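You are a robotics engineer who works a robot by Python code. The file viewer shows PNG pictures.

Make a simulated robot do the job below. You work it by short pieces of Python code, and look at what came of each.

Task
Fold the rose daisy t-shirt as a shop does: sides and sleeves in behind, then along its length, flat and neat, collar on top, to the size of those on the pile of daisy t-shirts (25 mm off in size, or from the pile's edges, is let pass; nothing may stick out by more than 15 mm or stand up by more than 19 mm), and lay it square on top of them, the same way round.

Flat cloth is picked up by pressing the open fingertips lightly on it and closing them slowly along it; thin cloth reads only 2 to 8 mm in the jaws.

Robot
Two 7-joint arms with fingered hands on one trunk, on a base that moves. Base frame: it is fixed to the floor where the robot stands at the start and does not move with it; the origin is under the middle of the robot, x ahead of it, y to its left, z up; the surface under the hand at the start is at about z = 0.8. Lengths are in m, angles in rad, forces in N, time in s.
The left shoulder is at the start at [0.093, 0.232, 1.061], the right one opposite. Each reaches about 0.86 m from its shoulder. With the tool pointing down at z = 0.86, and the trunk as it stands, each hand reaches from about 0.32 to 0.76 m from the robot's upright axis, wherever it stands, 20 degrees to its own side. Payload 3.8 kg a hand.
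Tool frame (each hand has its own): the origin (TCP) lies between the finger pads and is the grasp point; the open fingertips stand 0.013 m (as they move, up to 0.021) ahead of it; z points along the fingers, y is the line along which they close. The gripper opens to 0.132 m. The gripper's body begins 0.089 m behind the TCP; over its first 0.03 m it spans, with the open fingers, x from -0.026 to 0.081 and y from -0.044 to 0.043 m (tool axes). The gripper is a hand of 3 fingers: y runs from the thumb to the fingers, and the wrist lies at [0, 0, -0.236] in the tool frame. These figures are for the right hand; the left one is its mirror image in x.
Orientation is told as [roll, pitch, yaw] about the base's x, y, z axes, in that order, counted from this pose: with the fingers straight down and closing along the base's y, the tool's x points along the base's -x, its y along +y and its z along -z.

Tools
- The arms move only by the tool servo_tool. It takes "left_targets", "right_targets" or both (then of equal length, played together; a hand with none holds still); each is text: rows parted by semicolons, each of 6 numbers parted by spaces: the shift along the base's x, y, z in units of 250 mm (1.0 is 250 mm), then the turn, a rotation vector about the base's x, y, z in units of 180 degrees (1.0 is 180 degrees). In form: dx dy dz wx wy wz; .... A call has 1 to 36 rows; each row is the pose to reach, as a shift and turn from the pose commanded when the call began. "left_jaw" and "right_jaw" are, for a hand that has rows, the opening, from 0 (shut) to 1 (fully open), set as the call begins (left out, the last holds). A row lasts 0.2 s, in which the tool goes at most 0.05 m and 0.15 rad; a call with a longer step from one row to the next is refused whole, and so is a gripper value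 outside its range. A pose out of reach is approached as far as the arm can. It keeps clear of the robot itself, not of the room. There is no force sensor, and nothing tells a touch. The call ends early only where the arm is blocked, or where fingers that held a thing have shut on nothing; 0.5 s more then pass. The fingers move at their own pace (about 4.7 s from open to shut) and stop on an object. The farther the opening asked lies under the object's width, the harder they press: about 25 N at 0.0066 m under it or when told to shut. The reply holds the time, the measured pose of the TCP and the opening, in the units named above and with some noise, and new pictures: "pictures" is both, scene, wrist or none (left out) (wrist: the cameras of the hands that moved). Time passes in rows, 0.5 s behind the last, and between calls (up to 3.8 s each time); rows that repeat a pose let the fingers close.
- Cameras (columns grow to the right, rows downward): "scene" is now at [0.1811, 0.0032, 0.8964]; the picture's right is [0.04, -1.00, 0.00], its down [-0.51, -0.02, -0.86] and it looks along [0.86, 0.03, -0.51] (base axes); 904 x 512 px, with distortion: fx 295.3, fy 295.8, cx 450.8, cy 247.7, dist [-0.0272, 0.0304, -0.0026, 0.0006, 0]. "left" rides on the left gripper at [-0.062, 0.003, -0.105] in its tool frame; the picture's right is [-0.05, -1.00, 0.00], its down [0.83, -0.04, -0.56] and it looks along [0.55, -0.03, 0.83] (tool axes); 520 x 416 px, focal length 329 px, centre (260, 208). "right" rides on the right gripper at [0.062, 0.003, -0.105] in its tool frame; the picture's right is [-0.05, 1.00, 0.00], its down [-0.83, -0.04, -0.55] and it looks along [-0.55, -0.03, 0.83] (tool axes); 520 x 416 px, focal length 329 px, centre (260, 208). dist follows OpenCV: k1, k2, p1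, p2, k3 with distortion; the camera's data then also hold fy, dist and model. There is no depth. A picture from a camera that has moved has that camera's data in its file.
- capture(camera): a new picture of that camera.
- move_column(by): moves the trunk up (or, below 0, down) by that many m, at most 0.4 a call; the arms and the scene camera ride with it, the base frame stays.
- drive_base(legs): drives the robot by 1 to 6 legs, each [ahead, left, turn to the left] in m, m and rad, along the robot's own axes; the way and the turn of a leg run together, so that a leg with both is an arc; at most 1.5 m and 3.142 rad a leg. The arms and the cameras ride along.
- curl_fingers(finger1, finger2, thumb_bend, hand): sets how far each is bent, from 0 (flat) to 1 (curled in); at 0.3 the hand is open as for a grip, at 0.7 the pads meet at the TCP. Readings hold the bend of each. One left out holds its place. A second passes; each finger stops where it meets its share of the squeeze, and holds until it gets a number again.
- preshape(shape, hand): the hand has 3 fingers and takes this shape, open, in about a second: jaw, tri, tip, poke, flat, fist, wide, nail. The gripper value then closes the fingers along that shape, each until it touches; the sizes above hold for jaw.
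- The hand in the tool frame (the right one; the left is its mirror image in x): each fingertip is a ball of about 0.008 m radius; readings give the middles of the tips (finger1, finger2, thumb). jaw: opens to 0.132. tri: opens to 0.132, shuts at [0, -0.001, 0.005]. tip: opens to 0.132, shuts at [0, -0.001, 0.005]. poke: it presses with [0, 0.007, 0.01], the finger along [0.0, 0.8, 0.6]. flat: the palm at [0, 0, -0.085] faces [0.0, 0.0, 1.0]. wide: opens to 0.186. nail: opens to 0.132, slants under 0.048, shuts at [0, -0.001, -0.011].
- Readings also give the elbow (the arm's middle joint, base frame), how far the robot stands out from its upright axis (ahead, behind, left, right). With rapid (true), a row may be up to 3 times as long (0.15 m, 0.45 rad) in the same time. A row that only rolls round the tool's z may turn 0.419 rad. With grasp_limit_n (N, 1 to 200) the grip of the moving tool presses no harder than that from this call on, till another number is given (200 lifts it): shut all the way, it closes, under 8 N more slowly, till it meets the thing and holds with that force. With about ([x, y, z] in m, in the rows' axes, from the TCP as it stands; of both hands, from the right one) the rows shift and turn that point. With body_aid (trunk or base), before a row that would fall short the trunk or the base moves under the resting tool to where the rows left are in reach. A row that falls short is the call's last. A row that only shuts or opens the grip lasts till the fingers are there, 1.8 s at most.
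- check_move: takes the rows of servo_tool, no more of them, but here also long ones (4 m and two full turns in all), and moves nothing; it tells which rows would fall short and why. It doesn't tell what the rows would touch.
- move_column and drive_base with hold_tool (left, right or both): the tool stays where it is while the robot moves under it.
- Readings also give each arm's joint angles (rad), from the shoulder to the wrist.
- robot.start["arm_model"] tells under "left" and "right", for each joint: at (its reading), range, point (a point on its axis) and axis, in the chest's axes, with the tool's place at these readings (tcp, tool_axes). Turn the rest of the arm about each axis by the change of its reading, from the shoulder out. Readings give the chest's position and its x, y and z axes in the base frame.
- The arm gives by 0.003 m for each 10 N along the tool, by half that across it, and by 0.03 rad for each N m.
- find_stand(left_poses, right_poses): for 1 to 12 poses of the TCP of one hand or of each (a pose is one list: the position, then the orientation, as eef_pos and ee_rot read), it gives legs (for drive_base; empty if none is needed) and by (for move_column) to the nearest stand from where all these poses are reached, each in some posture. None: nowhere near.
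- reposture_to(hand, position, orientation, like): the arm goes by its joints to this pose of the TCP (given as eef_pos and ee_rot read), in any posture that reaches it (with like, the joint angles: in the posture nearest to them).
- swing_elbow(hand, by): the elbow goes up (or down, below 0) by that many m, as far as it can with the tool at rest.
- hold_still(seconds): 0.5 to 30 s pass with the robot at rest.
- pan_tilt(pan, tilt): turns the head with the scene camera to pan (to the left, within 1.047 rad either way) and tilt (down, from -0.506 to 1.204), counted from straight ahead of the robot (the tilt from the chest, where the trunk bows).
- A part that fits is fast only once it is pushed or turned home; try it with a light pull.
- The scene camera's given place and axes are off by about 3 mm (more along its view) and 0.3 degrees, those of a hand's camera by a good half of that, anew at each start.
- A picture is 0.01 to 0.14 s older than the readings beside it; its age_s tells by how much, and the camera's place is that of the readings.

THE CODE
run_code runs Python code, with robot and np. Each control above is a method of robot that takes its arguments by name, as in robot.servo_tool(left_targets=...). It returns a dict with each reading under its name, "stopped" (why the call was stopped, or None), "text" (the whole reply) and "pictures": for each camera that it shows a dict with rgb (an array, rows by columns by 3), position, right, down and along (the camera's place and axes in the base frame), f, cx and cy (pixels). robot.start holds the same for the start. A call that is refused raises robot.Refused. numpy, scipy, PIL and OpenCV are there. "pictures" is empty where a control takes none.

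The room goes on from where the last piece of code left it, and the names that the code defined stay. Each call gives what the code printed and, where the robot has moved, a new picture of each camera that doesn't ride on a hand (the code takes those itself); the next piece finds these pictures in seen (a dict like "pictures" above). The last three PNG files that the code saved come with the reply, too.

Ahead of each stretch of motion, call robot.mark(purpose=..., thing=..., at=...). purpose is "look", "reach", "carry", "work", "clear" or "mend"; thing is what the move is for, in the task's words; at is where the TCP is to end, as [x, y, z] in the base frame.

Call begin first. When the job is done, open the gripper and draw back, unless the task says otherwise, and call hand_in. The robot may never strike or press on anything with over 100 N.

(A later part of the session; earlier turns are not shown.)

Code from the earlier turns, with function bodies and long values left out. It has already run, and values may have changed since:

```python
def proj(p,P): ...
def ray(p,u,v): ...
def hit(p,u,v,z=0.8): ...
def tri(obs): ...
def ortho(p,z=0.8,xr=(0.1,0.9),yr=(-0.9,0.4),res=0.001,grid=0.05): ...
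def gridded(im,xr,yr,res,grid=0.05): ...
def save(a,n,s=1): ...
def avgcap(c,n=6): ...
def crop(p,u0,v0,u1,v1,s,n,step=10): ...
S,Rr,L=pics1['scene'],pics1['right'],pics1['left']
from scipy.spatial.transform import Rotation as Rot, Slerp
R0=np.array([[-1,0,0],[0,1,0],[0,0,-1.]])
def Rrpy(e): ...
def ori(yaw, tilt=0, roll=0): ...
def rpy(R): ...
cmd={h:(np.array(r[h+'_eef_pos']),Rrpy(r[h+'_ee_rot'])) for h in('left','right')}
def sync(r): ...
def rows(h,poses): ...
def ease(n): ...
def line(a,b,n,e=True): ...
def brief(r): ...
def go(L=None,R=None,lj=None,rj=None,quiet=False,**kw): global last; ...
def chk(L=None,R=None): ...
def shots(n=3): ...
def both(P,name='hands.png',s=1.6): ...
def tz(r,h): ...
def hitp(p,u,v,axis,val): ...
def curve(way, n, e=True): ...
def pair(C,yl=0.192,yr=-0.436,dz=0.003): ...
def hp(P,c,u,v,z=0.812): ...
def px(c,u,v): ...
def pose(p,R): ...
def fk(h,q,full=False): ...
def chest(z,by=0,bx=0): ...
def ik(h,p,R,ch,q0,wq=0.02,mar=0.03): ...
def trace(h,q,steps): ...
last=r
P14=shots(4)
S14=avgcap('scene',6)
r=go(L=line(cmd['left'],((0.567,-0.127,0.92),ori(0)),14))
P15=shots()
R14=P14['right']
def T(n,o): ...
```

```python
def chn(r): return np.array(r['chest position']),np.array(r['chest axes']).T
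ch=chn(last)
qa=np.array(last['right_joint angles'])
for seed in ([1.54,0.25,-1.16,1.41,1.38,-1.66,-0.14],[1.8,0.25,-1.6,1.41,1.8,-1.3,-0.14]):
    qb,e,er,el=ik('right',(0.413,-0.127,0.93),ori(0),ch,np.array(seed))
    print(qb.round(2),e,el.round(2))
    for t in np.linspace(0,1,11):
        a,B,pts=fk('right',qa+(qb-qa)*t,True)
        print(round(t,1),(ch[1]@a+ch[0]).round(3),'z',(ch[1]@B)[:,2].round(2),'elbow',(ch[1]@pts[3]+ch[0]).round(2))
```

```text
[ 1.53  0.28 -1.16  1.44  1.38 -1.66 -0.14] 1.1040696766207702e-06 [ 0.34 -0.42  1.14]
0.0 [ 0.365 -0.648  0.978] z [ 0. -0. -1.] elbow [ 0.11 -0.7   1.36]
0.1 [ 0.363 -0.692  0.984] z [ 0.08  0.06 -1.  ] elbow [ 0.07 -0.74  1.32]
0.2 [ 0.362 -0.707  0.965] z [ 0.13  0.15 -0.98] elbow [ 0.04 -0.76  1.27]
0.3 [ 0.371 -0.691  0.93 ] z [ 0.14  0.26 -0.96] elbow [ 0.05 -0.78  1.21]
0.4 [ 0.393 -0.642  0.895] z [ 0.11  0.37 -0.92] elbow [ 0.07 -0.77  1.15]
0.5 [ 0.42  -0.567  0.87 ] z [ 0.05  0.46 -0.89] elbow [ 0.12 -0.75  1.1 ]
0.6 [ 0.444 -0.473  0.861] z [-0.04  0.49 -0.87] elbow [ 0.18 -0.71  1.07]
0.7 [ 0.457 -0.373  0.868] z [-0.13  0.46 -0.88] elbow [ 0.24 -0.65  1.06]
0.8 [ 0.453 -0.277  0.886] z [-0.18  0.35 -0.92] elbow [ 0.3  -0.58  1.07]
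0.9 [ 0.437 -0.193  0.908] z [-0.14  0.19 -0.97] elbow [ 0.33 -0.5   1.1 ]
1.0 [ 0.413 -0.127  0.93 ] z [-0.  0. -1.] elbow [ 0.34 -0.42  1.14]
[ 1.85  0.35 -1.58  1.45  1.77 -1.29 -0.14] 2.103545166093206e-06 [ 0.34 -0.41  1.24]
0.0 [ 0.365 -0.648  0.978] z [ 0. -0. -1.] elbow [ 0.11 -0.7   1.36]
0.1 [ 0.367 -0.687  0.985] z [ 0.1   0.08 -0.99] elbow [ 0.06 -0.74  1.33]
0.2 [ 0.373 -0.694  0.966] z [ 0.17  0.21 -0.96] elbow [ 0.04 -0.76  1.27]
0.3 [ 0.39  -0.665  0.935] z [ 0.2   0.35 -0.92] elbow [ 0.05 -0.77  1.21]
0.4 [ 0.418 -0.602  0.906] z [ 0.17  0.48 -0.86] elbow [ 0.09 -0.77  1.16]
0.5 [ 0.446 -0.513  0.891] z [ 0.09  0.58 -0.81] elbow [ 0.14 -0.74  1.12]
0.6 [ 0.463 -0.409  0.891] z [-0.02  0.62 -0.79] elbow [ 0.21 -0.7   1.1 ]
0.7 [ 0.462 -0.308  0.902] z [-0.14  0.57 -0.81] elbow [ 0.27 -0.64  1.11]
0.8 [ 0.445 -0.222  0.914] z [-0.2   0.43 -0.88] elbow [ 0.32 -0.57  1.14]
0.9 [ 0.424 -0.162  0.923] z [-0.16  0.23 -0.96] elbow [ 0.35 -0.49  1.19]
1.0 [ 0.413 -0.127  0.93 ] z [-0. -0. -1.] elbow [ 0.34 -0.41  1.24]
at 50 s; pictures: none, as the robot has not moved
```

```python
qb,e,er,el=ik('right',(0.413,-0.14,0.99),ori(0),ch,np.array([1.8,0.3,-1.4,1.45,1.7,-1.5,-0.1]))
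path=np.array([ch[1]@fk('right',qa+(qb-qa)*t)[0]+ch[0] for t in np.linspace(0,1,21)])
print(qb.round(2),path[:,2].min())
assert path[:,2].min()>0.91
robot.mark(purpose="reach",thing="rose daisy t-shirt, cross fold line",at=[0.413,-0.127,0.82])
r=robot.reposture_to(hand='right',position=[0.413,-0.14,0.99],orientation=[0,0,0],like=[float(v) for v in qb]); last=r
cmd['right']=(np.array([0.413,-0.14,0.99]),ori(0))
brief(r)
P16=shots(); both(P16)
save(ortho(P16['right'],z=0.815,xr=(0.3,0.75),yr=(-0.5,0.25),res=0.0007),'b.png')
```

```text
[ 1.81  0.42 -1.36  1.49  1.71 -1.5  -0.13] 0.9211409923428001
t 56.4 stopped None chest [-0.0169, -0.2122, 1.1825] base [0.0025, -0.2155, -0.001]
left pos [0.5667, -0.1253, 0.9199] err mm [-0.3  1.7 -0.1] rot err [-0.     0.002  0.   ] w 0.0562 bend [0.53, 0.53, 0.53]
    tips [[-0.0119, 0.0353, 0.0053], [0.0116, 0.0355, 0.0054], [0.0002, -0.037, 0.0038]] q [1.602, 0.56, -1.374, 1.07, -1.529, 1.461, -0.742] elbow [0.3458, 0.0731, 1.1879]
right pos [0.4127, -0.1398, 0.9906] err mm [-0.3  0.2  0.6] rot err [-0.005  0.003 -0.002] w 0.0564 bend [0.53, 0.53, 0.52]
    tips [[0.0117, 0.0356, 0.0056], [-0.012, 0.0353, 0.0053], [0.0002, -0.0368, 0.0033]] q [1.787, 0.407, -1.33, 1.491, 1.686, -1.538, -0.122] elbow [0.3478, -0.4301, 1.2351]
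at 56 s; pictures: scene, hands.png, b.png
```

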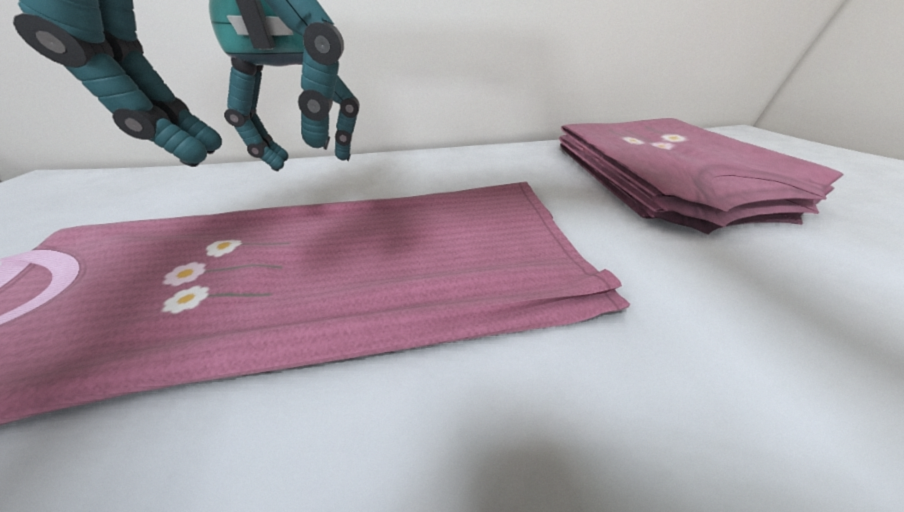

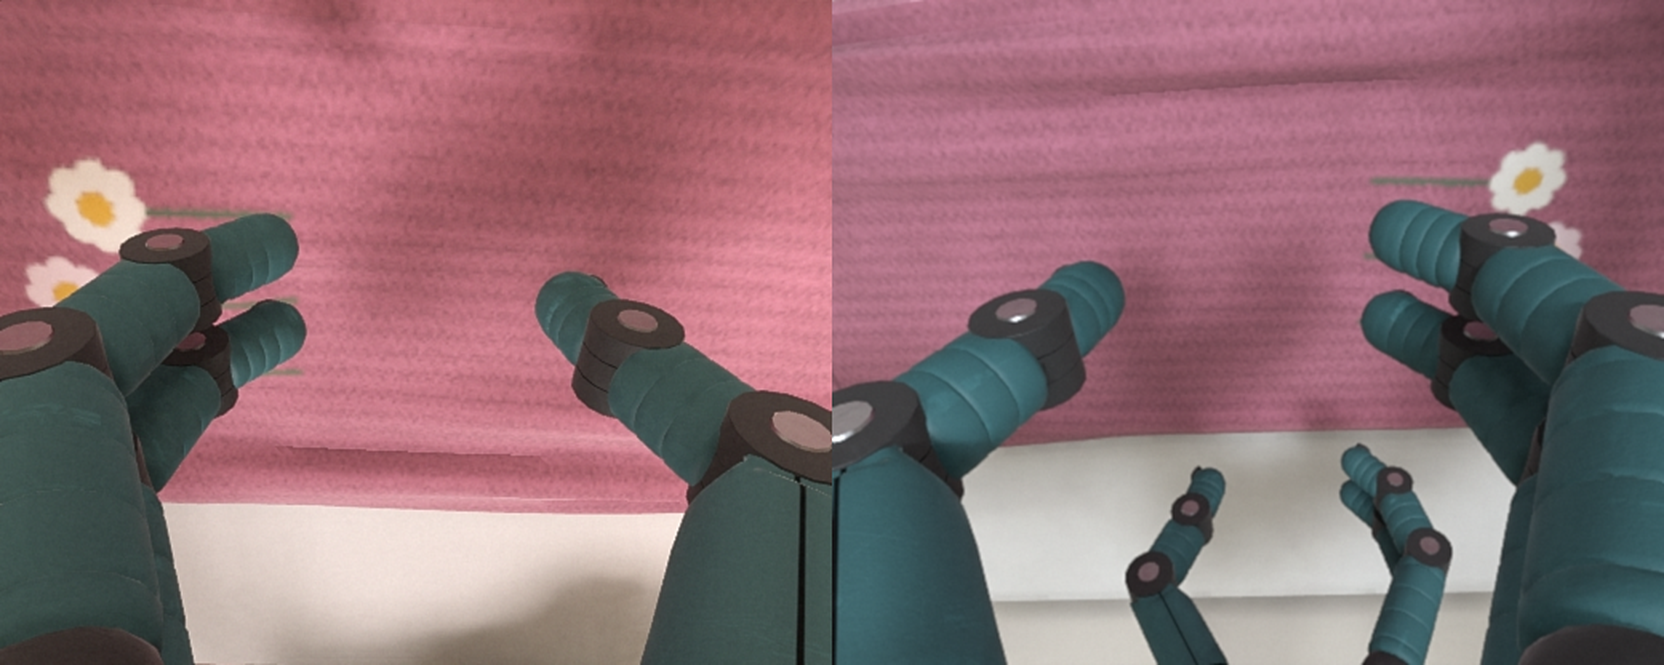

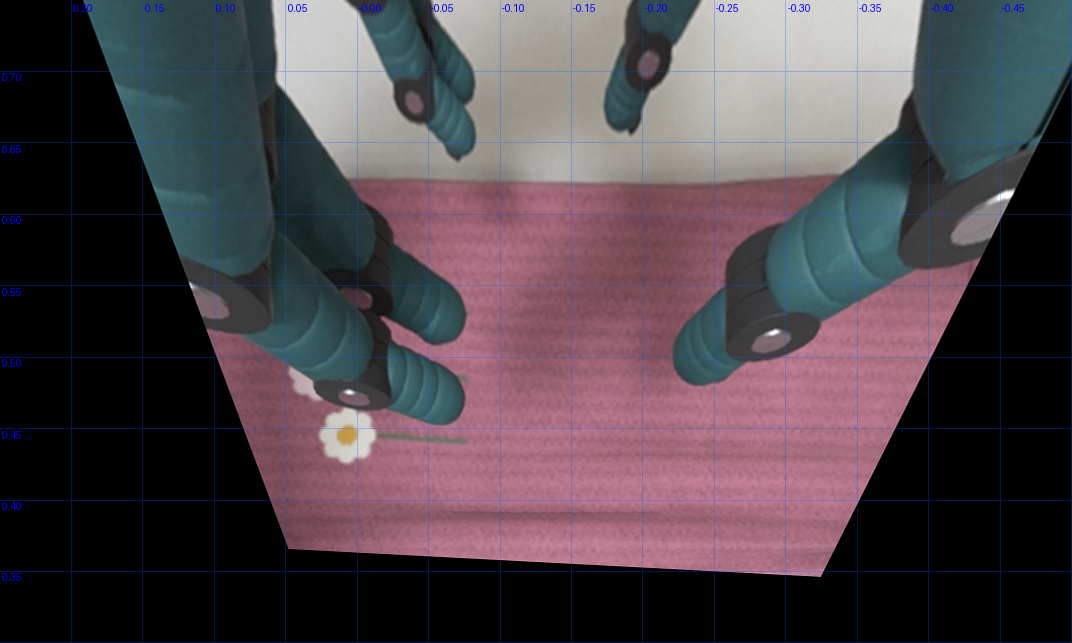

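```python
def ori2(yaw,roll): return ori(yaw,0,roll)
PL=np.array([0.569,-0.127,0.0]); PR=np.array([0.405,-0.129,0.0])
r=go(line(cmd['left'],(PL+[0,0,0.819],ori2(0,1.2)),8),line(cmd['right'],(PR+[0,0,0.821],ori2(0,1.2)),8))
P17=shots(); both(P17)
```

```text
t 58.5 stopped None chest [-0.0176, -0.2123, 1.183] base [0.0025, -0.2155, -0.001]
left pos [0.5686, -0.1253, 0.8189] err mm [-0.4  1.7 -0.1] rot err [-0.002  0.    -0.002] w 0.0562 bend [0.53, 0.53, 0.53]
    tips [[-0.0119, 0.0353, 0.0053], [0.0116, 0.0355, 0.0054], [0.0002, -0.037, 0.0038]] q [1.473, 0.435, -1.436, 0.908, -1.604, 1.321, -0.805] elbow [0.3409, 0.0481, 1.1331]
right pos [0.4051, -0.1282, 0.8223] err mm [0.1 0.8 1.3] rot err [0.    0.002 0.003] w 0.0564 bend [0.53, 0.53, 0.52]
    tips [[0.0117, 0.0356, 0.0056], [-0.0121, 0.0348, 0.0052], [0.0002, -0.0368, 0.0033]] q [1.536, 0.272, -1.503, 1.395, 1.449, -1.297, -0.129] elbow [0.342, -0.4148, 1.1359]
at 58 s; pictures: scene, hands.png
```

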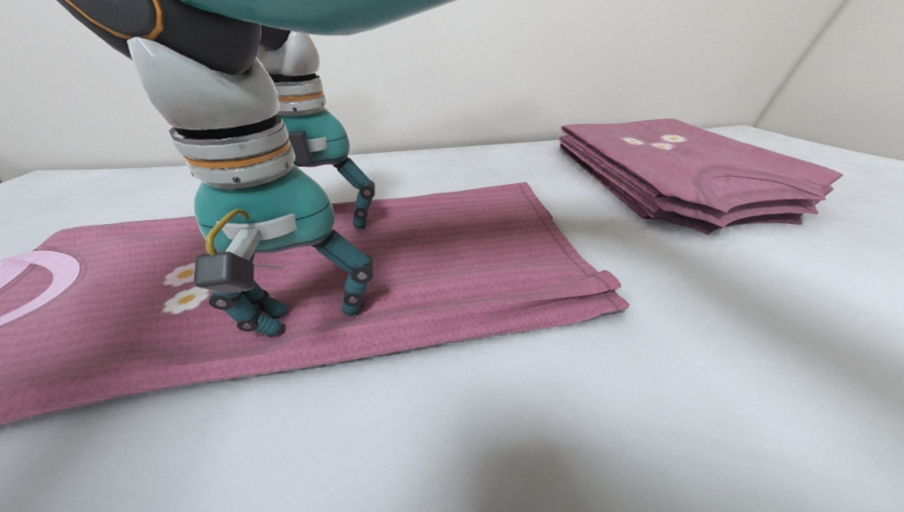

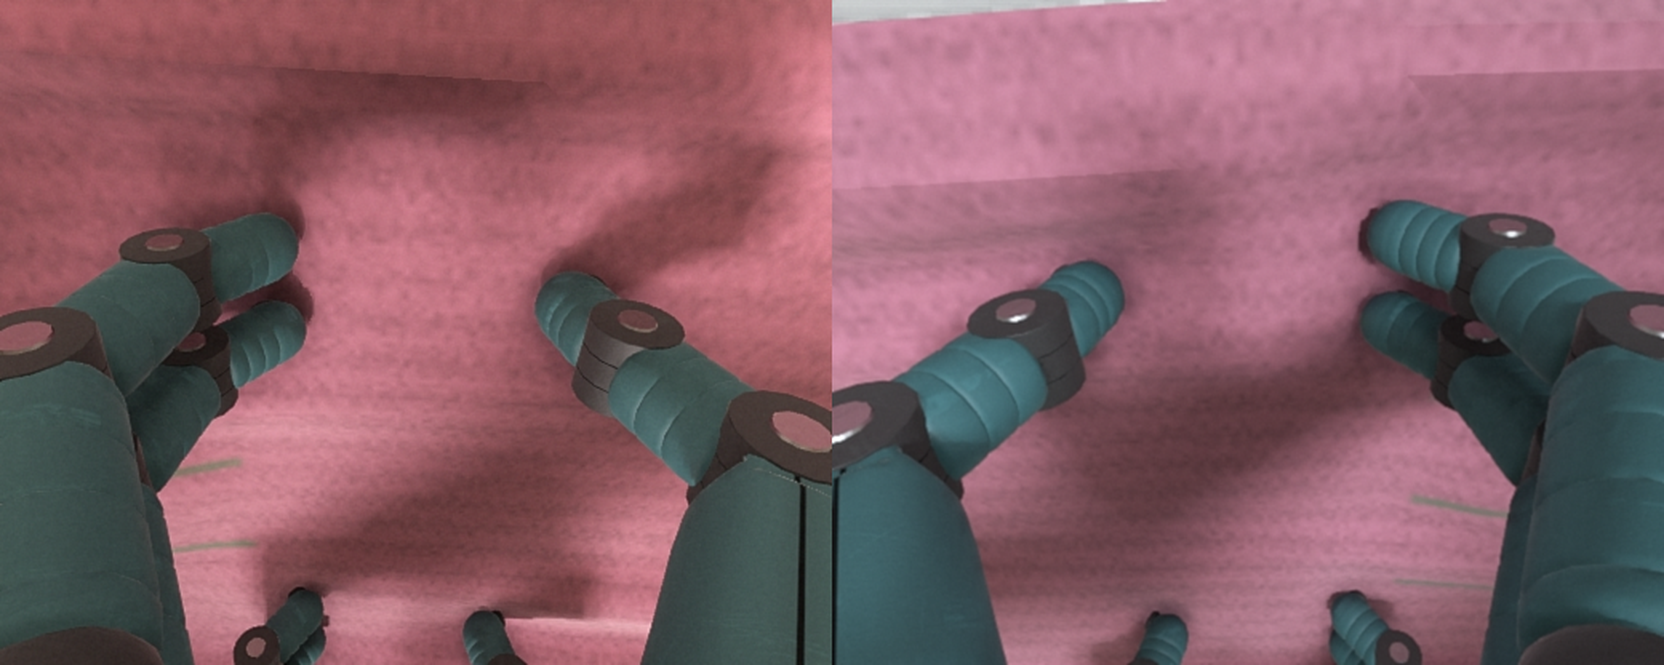

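```python
r=go([(PL+[0,0,0.814],ori2(0,1.2))],[(PR+[0,0,0.817],ori2(0,1.2))])
```

```text
t 59.2 stopped None chest [-0.019, -0.2125, 1.1833] base [0.0025, -0.2155, -0.001]
left pos [0.5687, -0.1258, 0.8179] err mm [-0.3  1.2  3.9] rot err [-0.002 -0.002 -0.   ] w 0.0559 bend [0.53, 0.53, 0.53]
    tips [[-0.0119, 0.0353, 0.0053], [0.0127, 0.0361, 0.0051], [0.0002, -0.037, 0.0038]] q [1.468, 0.428, -1.438, 0.895, -1.606, 1.318, -0.808] elbow [0.3411, 0.046, 1.1319]
right pos [0.4053, -0.128, 0.8213] err mm [0.3 1.  4.3] rot err [0.002 0.    0.004] w 0.0547 bend [0.54, 0.54, 0.53]
    tips [[0.0123, 0.0345, 0.0051], [-0.0121, 0.0348, 0.0052], [-0.0006, -0.0368, 0.0052]] q [1.531, 0.269, -1.504, 1.388, 1.445, -1.293, -0.133] elbow [0.341, -0.4139, 1.136]
at 59 s; pictures: scene
```

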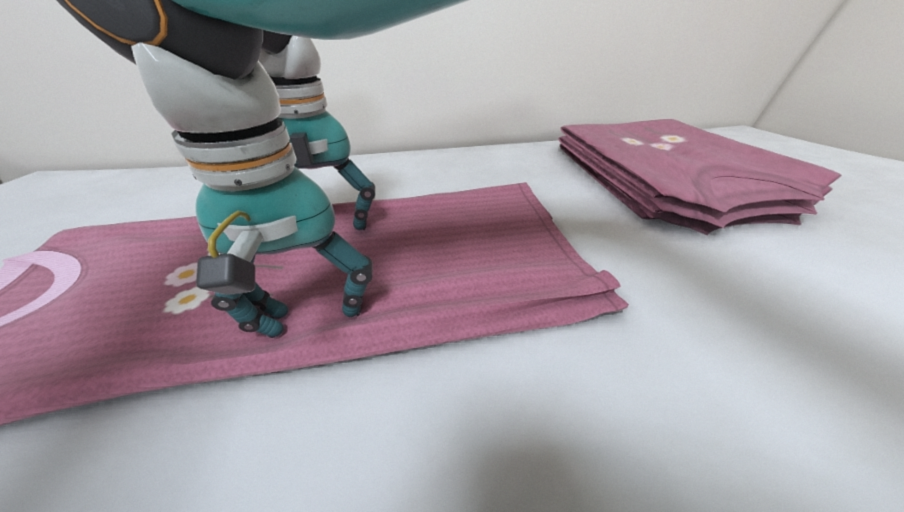

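```python
r=go([cmd['left']]*2,[cmd['right']]*2,lj=0,rj=0)
P18=shots(); both(P18)
crop(P18['scene'],100,150,460,420,4,'a.png',20)
```

```text
t 63.3 stopped None chest [-0.0179, -0.2123, 1.1827] base [0.0025, -0.2155, -0.001]
left pos [0.5692, -0.1252, 0.8179] err mm [0.2 1.8 3.9] rot err [-0.003 -0.002 -0.002] w 0.0079 bend [0.72, 0.72, 0.63]
    tips [[-0.0121, 0.0021, 0.0047], [0.0121, 0.003, 0.0044], [-0.0004, -0.0174, 0.0036]] q [1.471, 0.435, -1.436, 0.902, -1.606, 1.318, -0.806] elbow [0.3408, 0.048, 1.1318]
right pos [0.4047, -0.1268, 0.8203] err mm [-0.3  2.2  3.3] rot err [0.005 0.    0.005] w 0.013 bend [0.66, 0.67, 0.71]
    tips [[0.0118, 0.0181, 0.0028], [-0.0115, 0.0137, 0.0039], [-0.0001, -0.0046, 0.0006]] q [1.532, 0.271, -1.504, 1.393, 1.443, -1.292, -0.129] elbow [0.3419, -0.4139, 1.1349]
at 63 s; pictures: scene, hands.png, a.png
```

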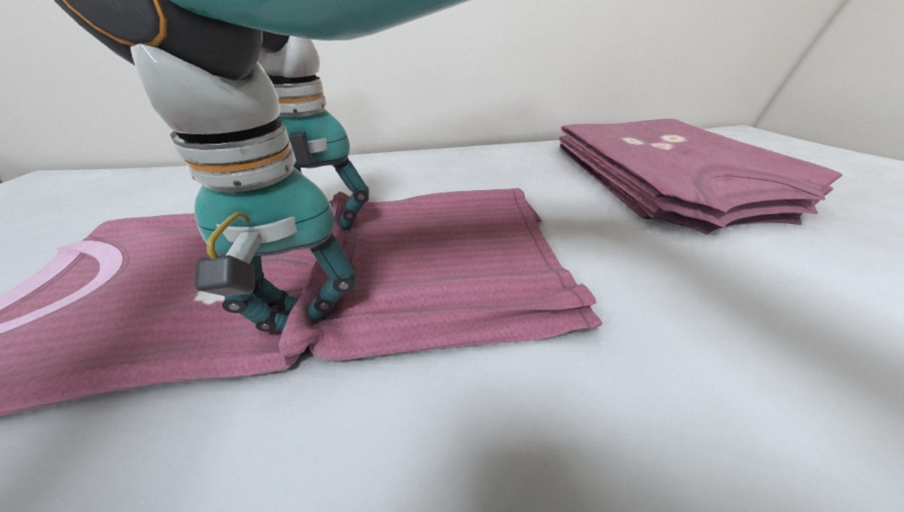

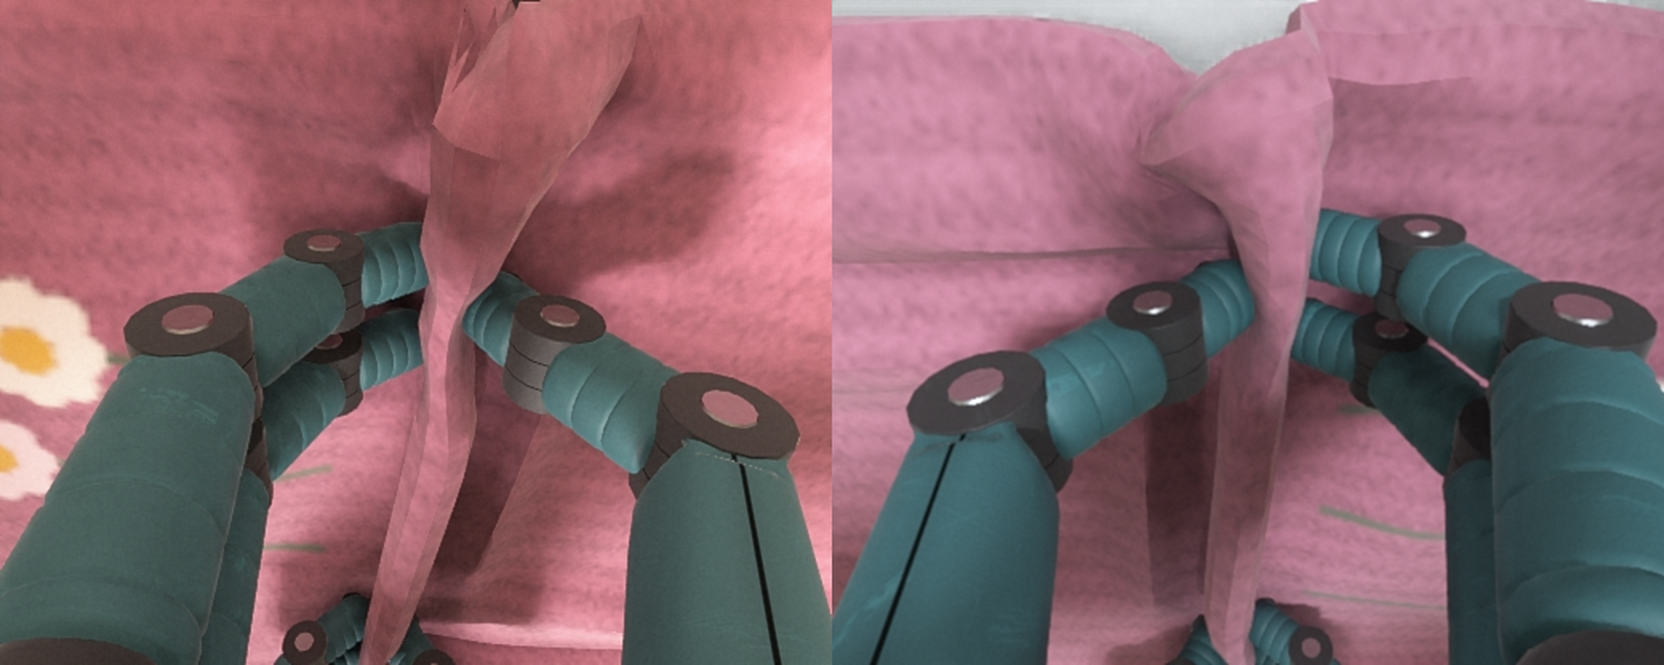

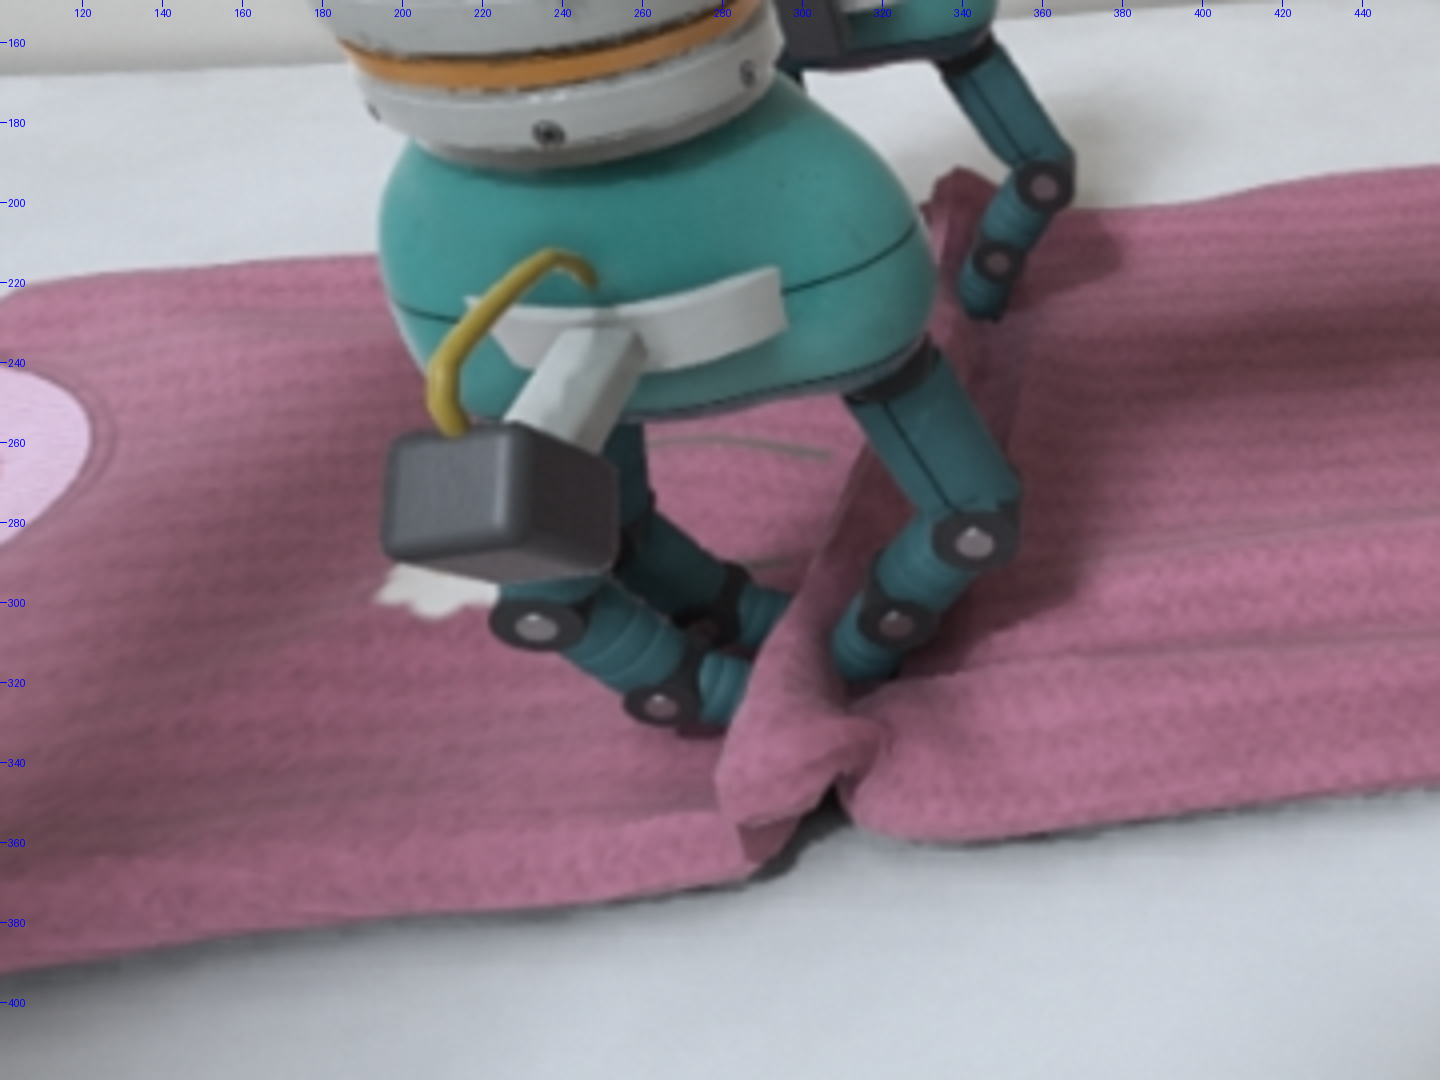

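```python
OFF={'left':-0.0075,'right':0.0057}; DH=0.0825
def pk(c,yaw,tilt=0):
    # packet frame: ridge along tool x; tilt about the ridge (+ = fingers lean toward the hem half's side)
    Z=Rot.from_euler('z',yaw,degrees=True).as_matrix()
    R=Z@Rot.from_euler('x',-tilt,degrees=True).as_matrix()@R0
    ex=Z[:,0]; c=np.array(c,float)
    return (c+DH*ex-OFF['left']*R[:,1],R),(c-DH*ex-OFF['right']*R[:,1]+[0,0,0.002],R)
print(np.abs(pk((0,0,0),90,25)[0][1]-ori(90,25)).max())
def pkpath(C):
    A=[pk(c[:3],c[3],c[4]) for c in C]
    return [a[0] for a in A],[a[1] for a in A]
way=[(0.487,-0.128,0.86,0,0),(0.487,-0.128,1.0,0,0),(0.48,-0.13,1.12,0,0),(0.47,-0.135,1.20,5,3),(0.455,-0.16,1.245,35,15),(0.44,-0.19,1.25,65,25),(0.43,-0.2,1.25,90,30)]
chk(*pkpath(way))
robot.mark(purpose="work",thing="rose daisy t-shirt, fold along its length",at=[0.55,-0.13,1.24])
a=pk((0.487,-0.128,1.0),0)
r=go(line(cmd['left'],a[0],10),line(cmd['right'],a[1],10))
P19=shots(); both(P19)
```

```text
9.384010496231708e-17
every row is in reach
left fingertips at the last pose, as now bent (base frame): [[0.424, -0.104, 1.241], [0.423, -0.128, 1.241], [0.441, -0.116, 1.252]]
right fingertips at the last pose, as now bent (base frame): [[0.422, -0.295, 1.244], [0.425, -0.271, 1.244], [0.44, -0.282, 1.257]]
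t 66.4 stopped None chest [-0.017, -0.2123, 1.1828] base [0.0025, -0.2155, -0.001]
left pos [0.5697, -0.1189, 0.9999] err mm [ 0.2  1.6 -0.1] rot err [-0.002  0.002  0.002] w 0.0077 bend [0.72, 0.72, 0.63]
    tips [[-0.0121, 0.0021, 0.0047], [0.0121, 0.003, 0.0044], [-0.0004, -0.0174, 0.0036]] q [1.71, 0.607, -1.328, 1.066, -1.466, 1.583, -0.759] elbow [0.343, 0.0768, 1.2301]
right pos [0.4044, -0.1339, 1.0021] err mm [-0.1 -0.2  0.1] rot err [ 0.003 -0.002  0.   ] w 0.0108 bend [0.66, 0.67, 0.71]
    tips [[0.0119, 0.0164, 0.0025], [-0.0118, 0.0135, 0.0057], [0.0001, -0.0051, 0.0016]] q [1.799, 0.405, -1.309, 1.511, 1.693, -1.548, -0.094] elbow [0.3469, -0.4279, 1.2399]
at 67 s; pictures: scene, hands.png
```

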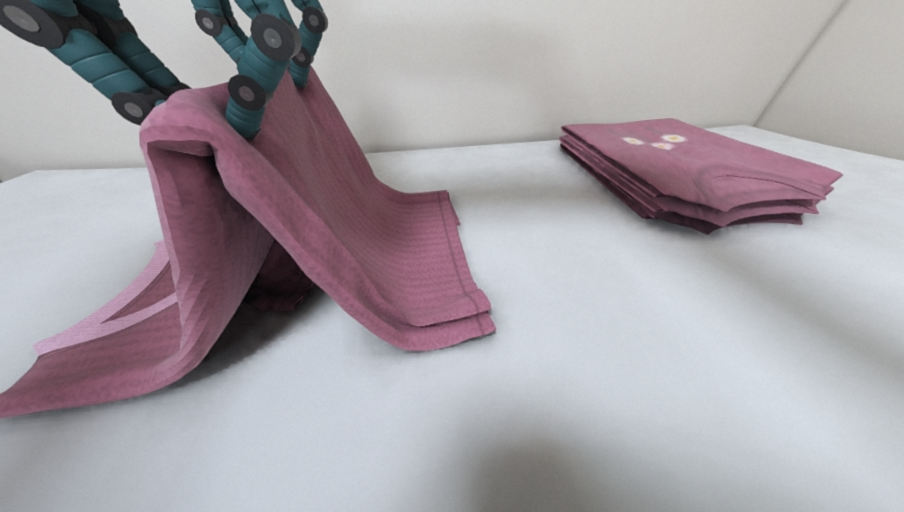

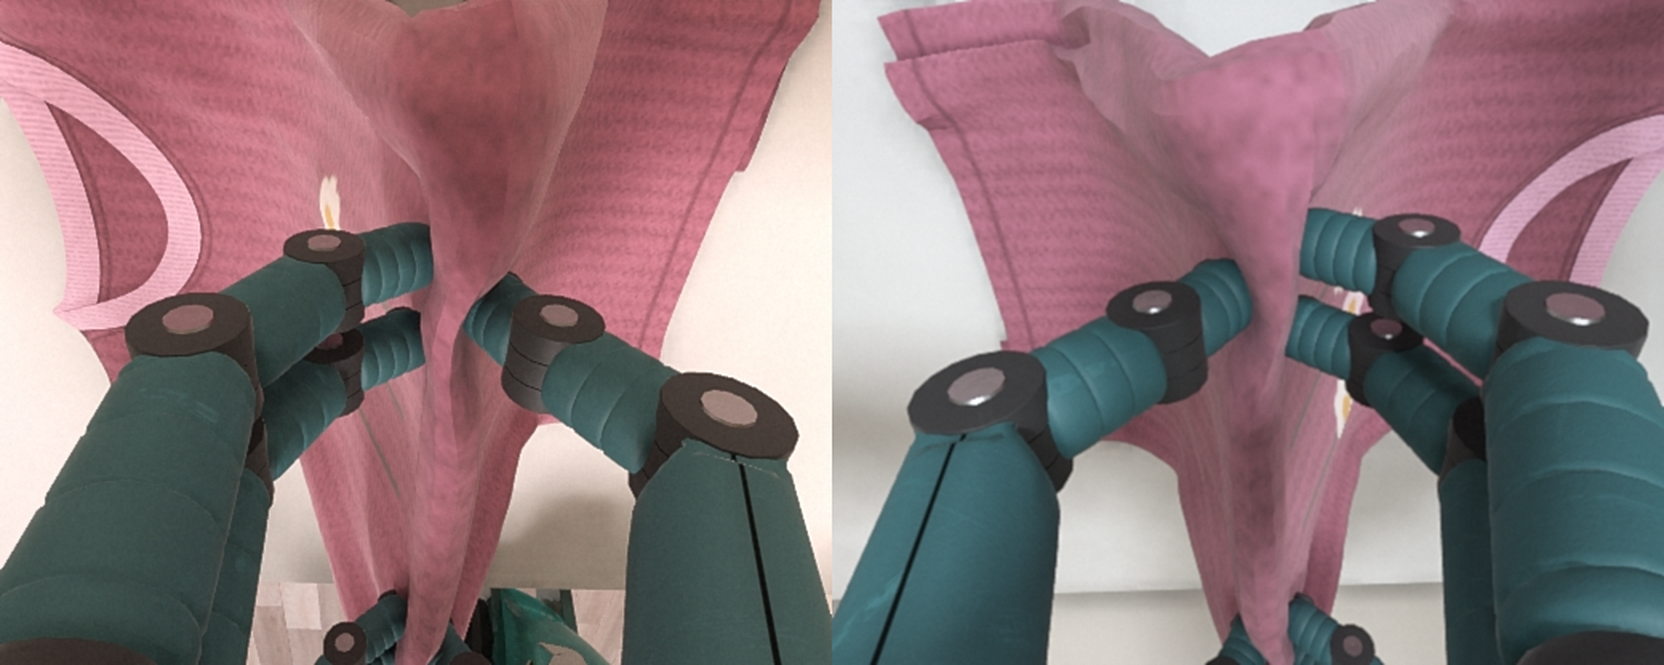

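```python
def bright(p,g=0.55):
    q=dict(p); q['rgb']=(255*(p['rgb']/255.)**g).astype(np.uint8); return q
S19=avgcap('scene',8)
crop(bright(S19),130,120,400,390,5,'a.png',20)
for u,v in [(297,311),(250,305),(315,285),(272,240)]: print(hit(S19,u,v,0.805).round(3))
```

```text
[ 0.421 -0.108  0.805]
[ 0.439 -0.056  0.805]
[ 0.457 -0.121  0.805]
[ 0.559 -0.049  0.805]
at 67 s; pictures: a.png
```

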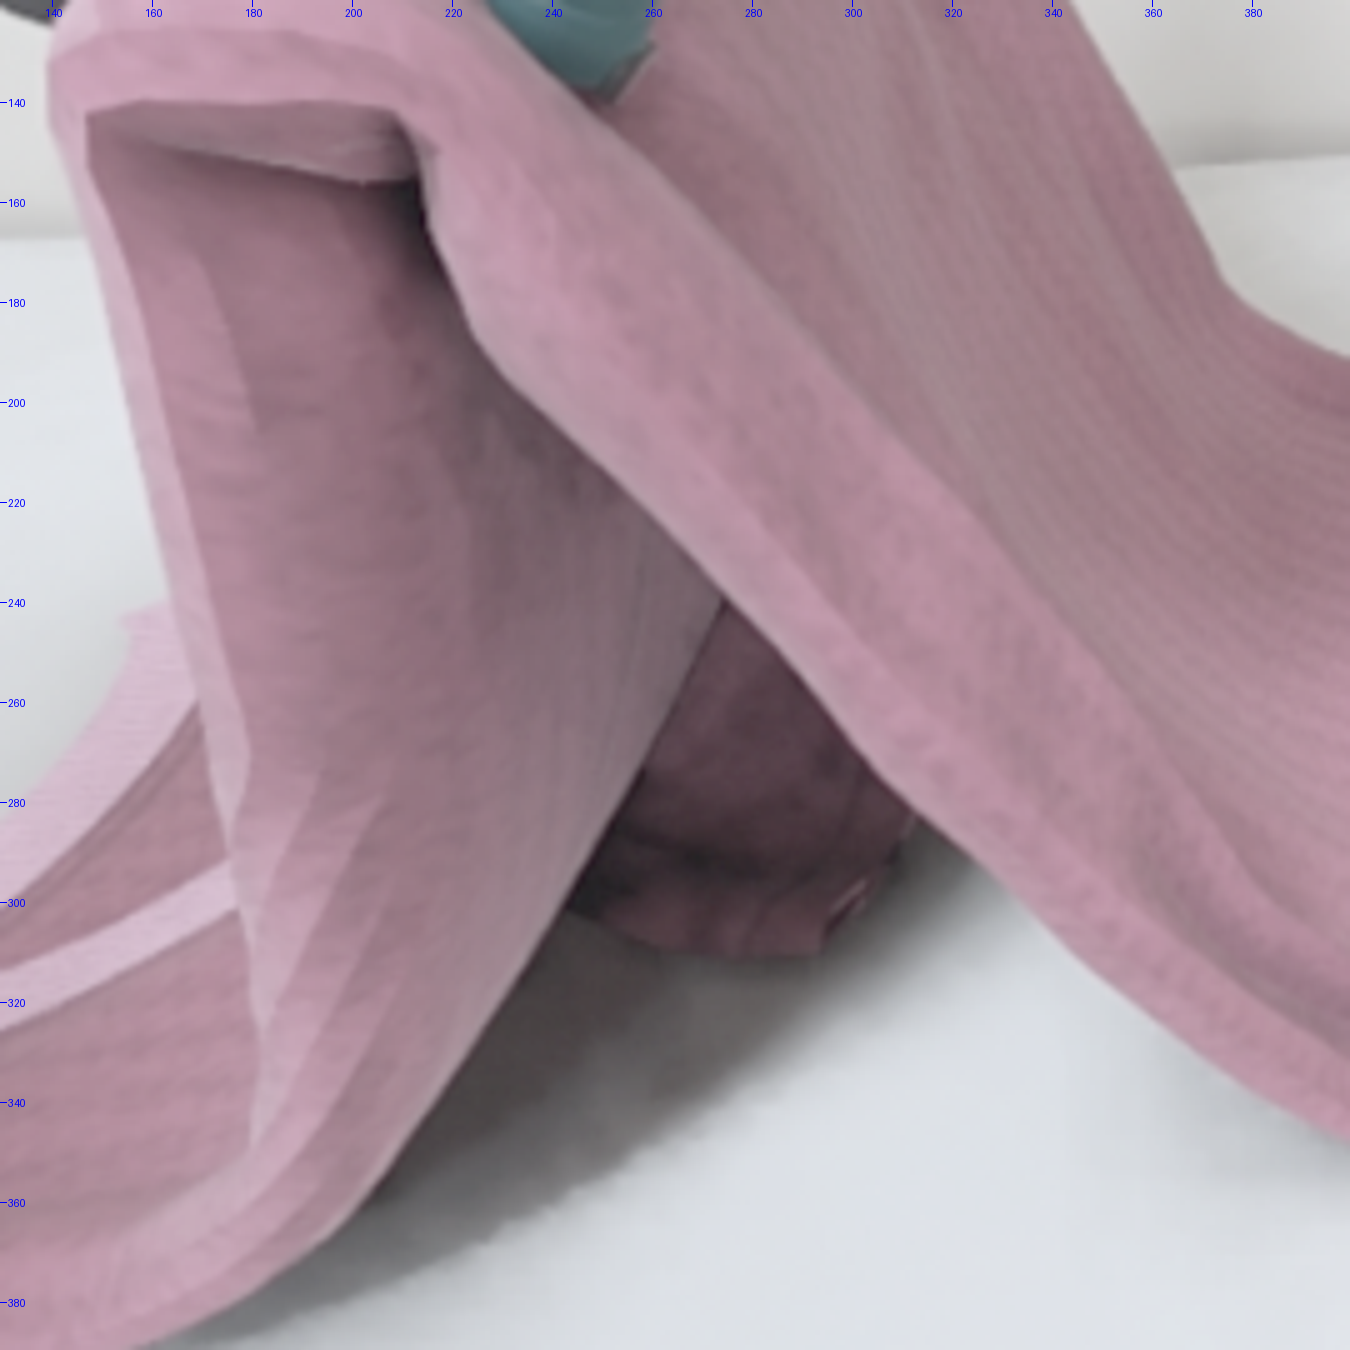

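```python
a=pk((0.475,-0.14,1.19),0)
r=go(line(cmd['left'],a[0],10),line(cmd['right'],a[1],10))
P20=shots(); both(P20)
crop(bright(avgcap('scene',6),0.7),100,0,460,380,3,'a.png',20)
```

```text
t 69.2 stopped None chest [-0.0174, -0.2124, 1.1831] base [0.0025, -0.2155, -0.001]
left pos [0.5578, -0.1318, 1.1891] err mm [ 0.3  0.7 -0.9] rot err [0.003 0.    0.004] w 0.0077 bend [0.72, 0.72, 0.63]
    tips [[-0.0121, 0.0021, 0.0047], [0.0121, 0.003, 0.0044], [-0.0004, -0.0174, 0.0036]] q [2.021, 0.541, -1.258, 0.764, -1.365, 1.894, -0.867] elbow [0.324, 0.026, 1.3262]
right pos [0.3924, -0.1456, 1.1912] err mm [-0.1  0.1 -0.8] rot err [ 0.001 -0.004  0.002] w 0.0108 bend [0.66, 0.67, 0.71]
    tips [[0.0119, 0.0164, 0.0025], [-0.0118, 0.0135, 0.0057], [0.0001, -0.0051, 0.0016]] q [2.114, 0.483, -1.189, 1.34, 1.981, -1.791, -0.182] elbow [0.3132, -0.4241, 1.351]
at 70 s; pictures: scene, hands.png, a.png
```

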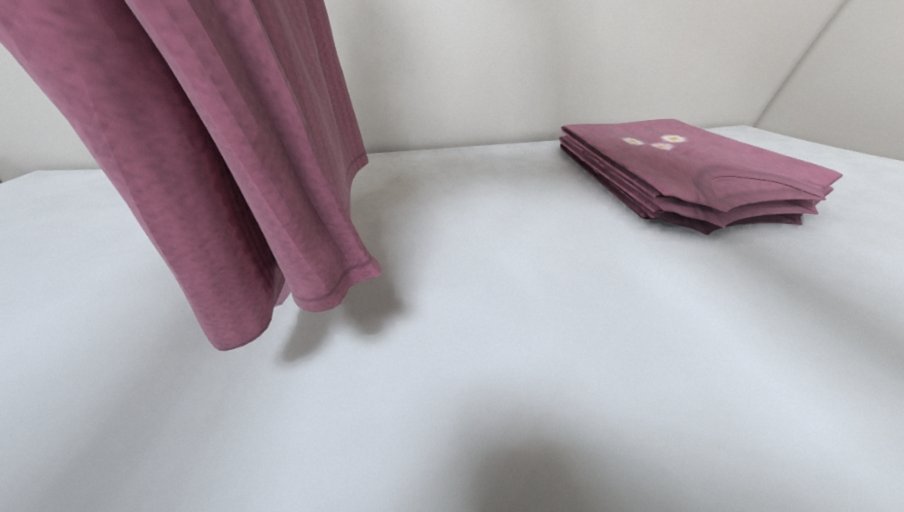

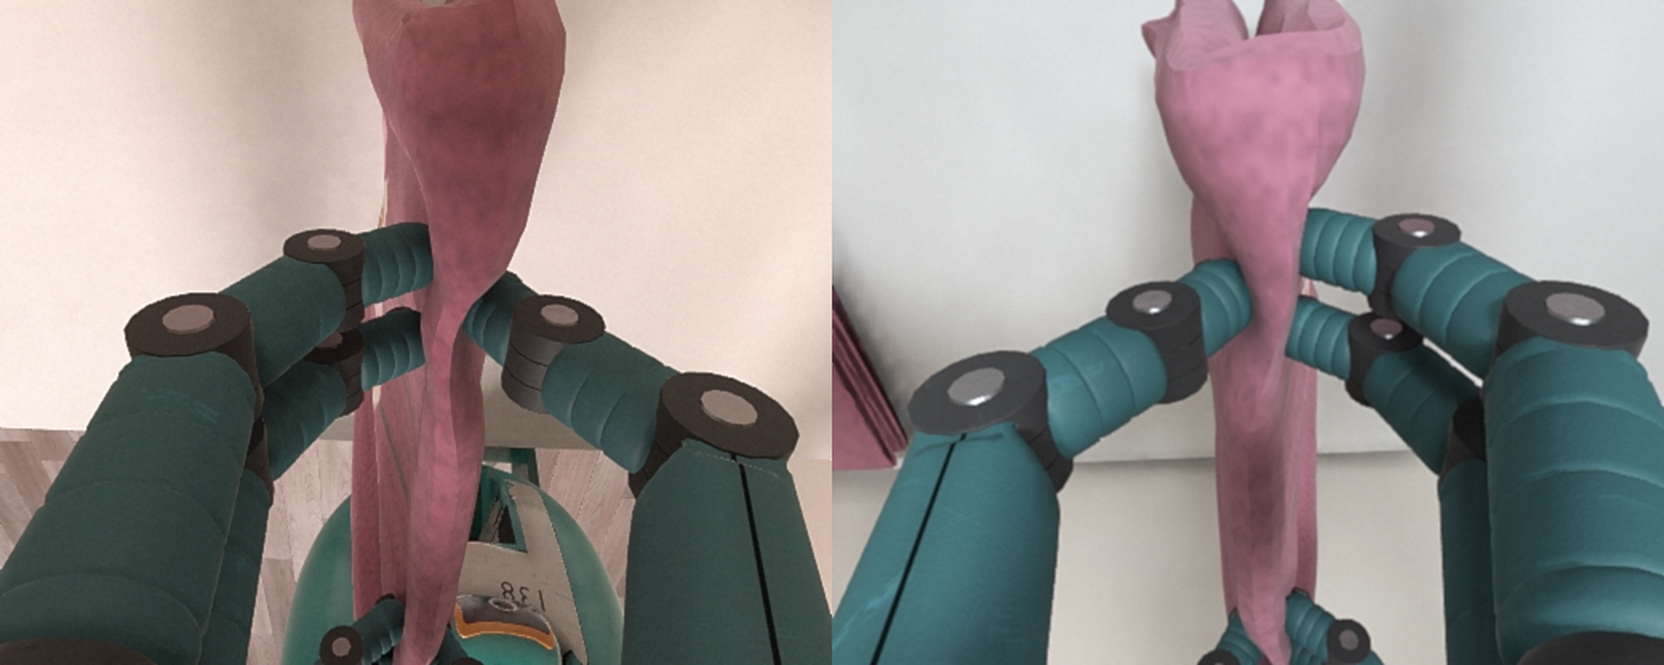

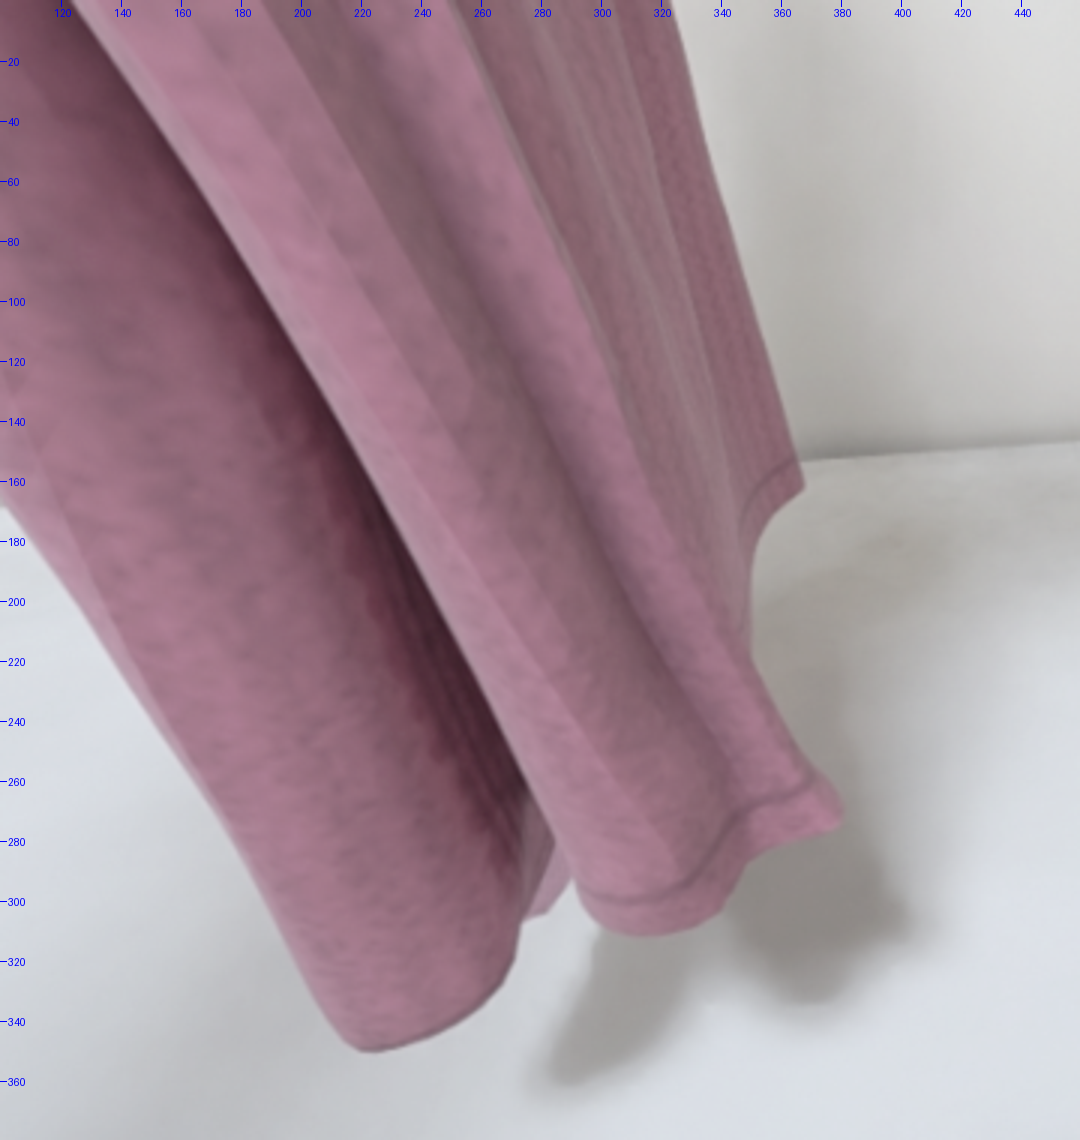

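```python
robot.mark(purpose="carry",thing="folded rose daisy t-shirt to the pile",at=[0.77,-0.645,0.885])
T_=ease(18)
A=np.array([0.475,-0.14,1.19,0,0]); B=np.array([0.43,-0.21,1.25,90,28])
C=[A+(B-A)*t for t in T_]
r=go(*pkpath(C))
P21=shots(); both(P21)
```

```text
t 74.3 stopped None chest [-0.0174, -0.2124, 1.183] base [0.0025, -0.2155, -0.001]
left pos [0.4235, -0.1266, 1.2454] err mm [ 0.1  0.9 -1.1] rot err [ 0.002  0.004 -0.004] w 0.0074 bend [0.72, 0.72, 0.64]
    tips [[-0.0121, 0.0021, 0.0047], [0.0112, 0.0021, 0.004], [-0.0005, -0.0171, 0.0037]] q [2.185, 1.025, -1.237, 1.904, -1.384, 1.649, 1.379] elbow [0.253, 0.1589, 1.3901]
right pos [0.4351, -0.2925, 1.2546] err mm [ 0.1  0.  -0.1] rot err [-0.002  0.004  0.002] w 0.0106 bend [0.66, 0.68, 0.71]
    tips [[0.0119, 0.0164, 0.0025], [-0.0118, 0.0135, 0.0057], [0.0001, -0.0051, 0.0016]] q [2.19, 0.997, -1.236, 1.838, 1.751, -1.665, -1.794] elbow [0.2581, -0.574, 1.391]
at 75 s; pictures: scene, hands.png
```

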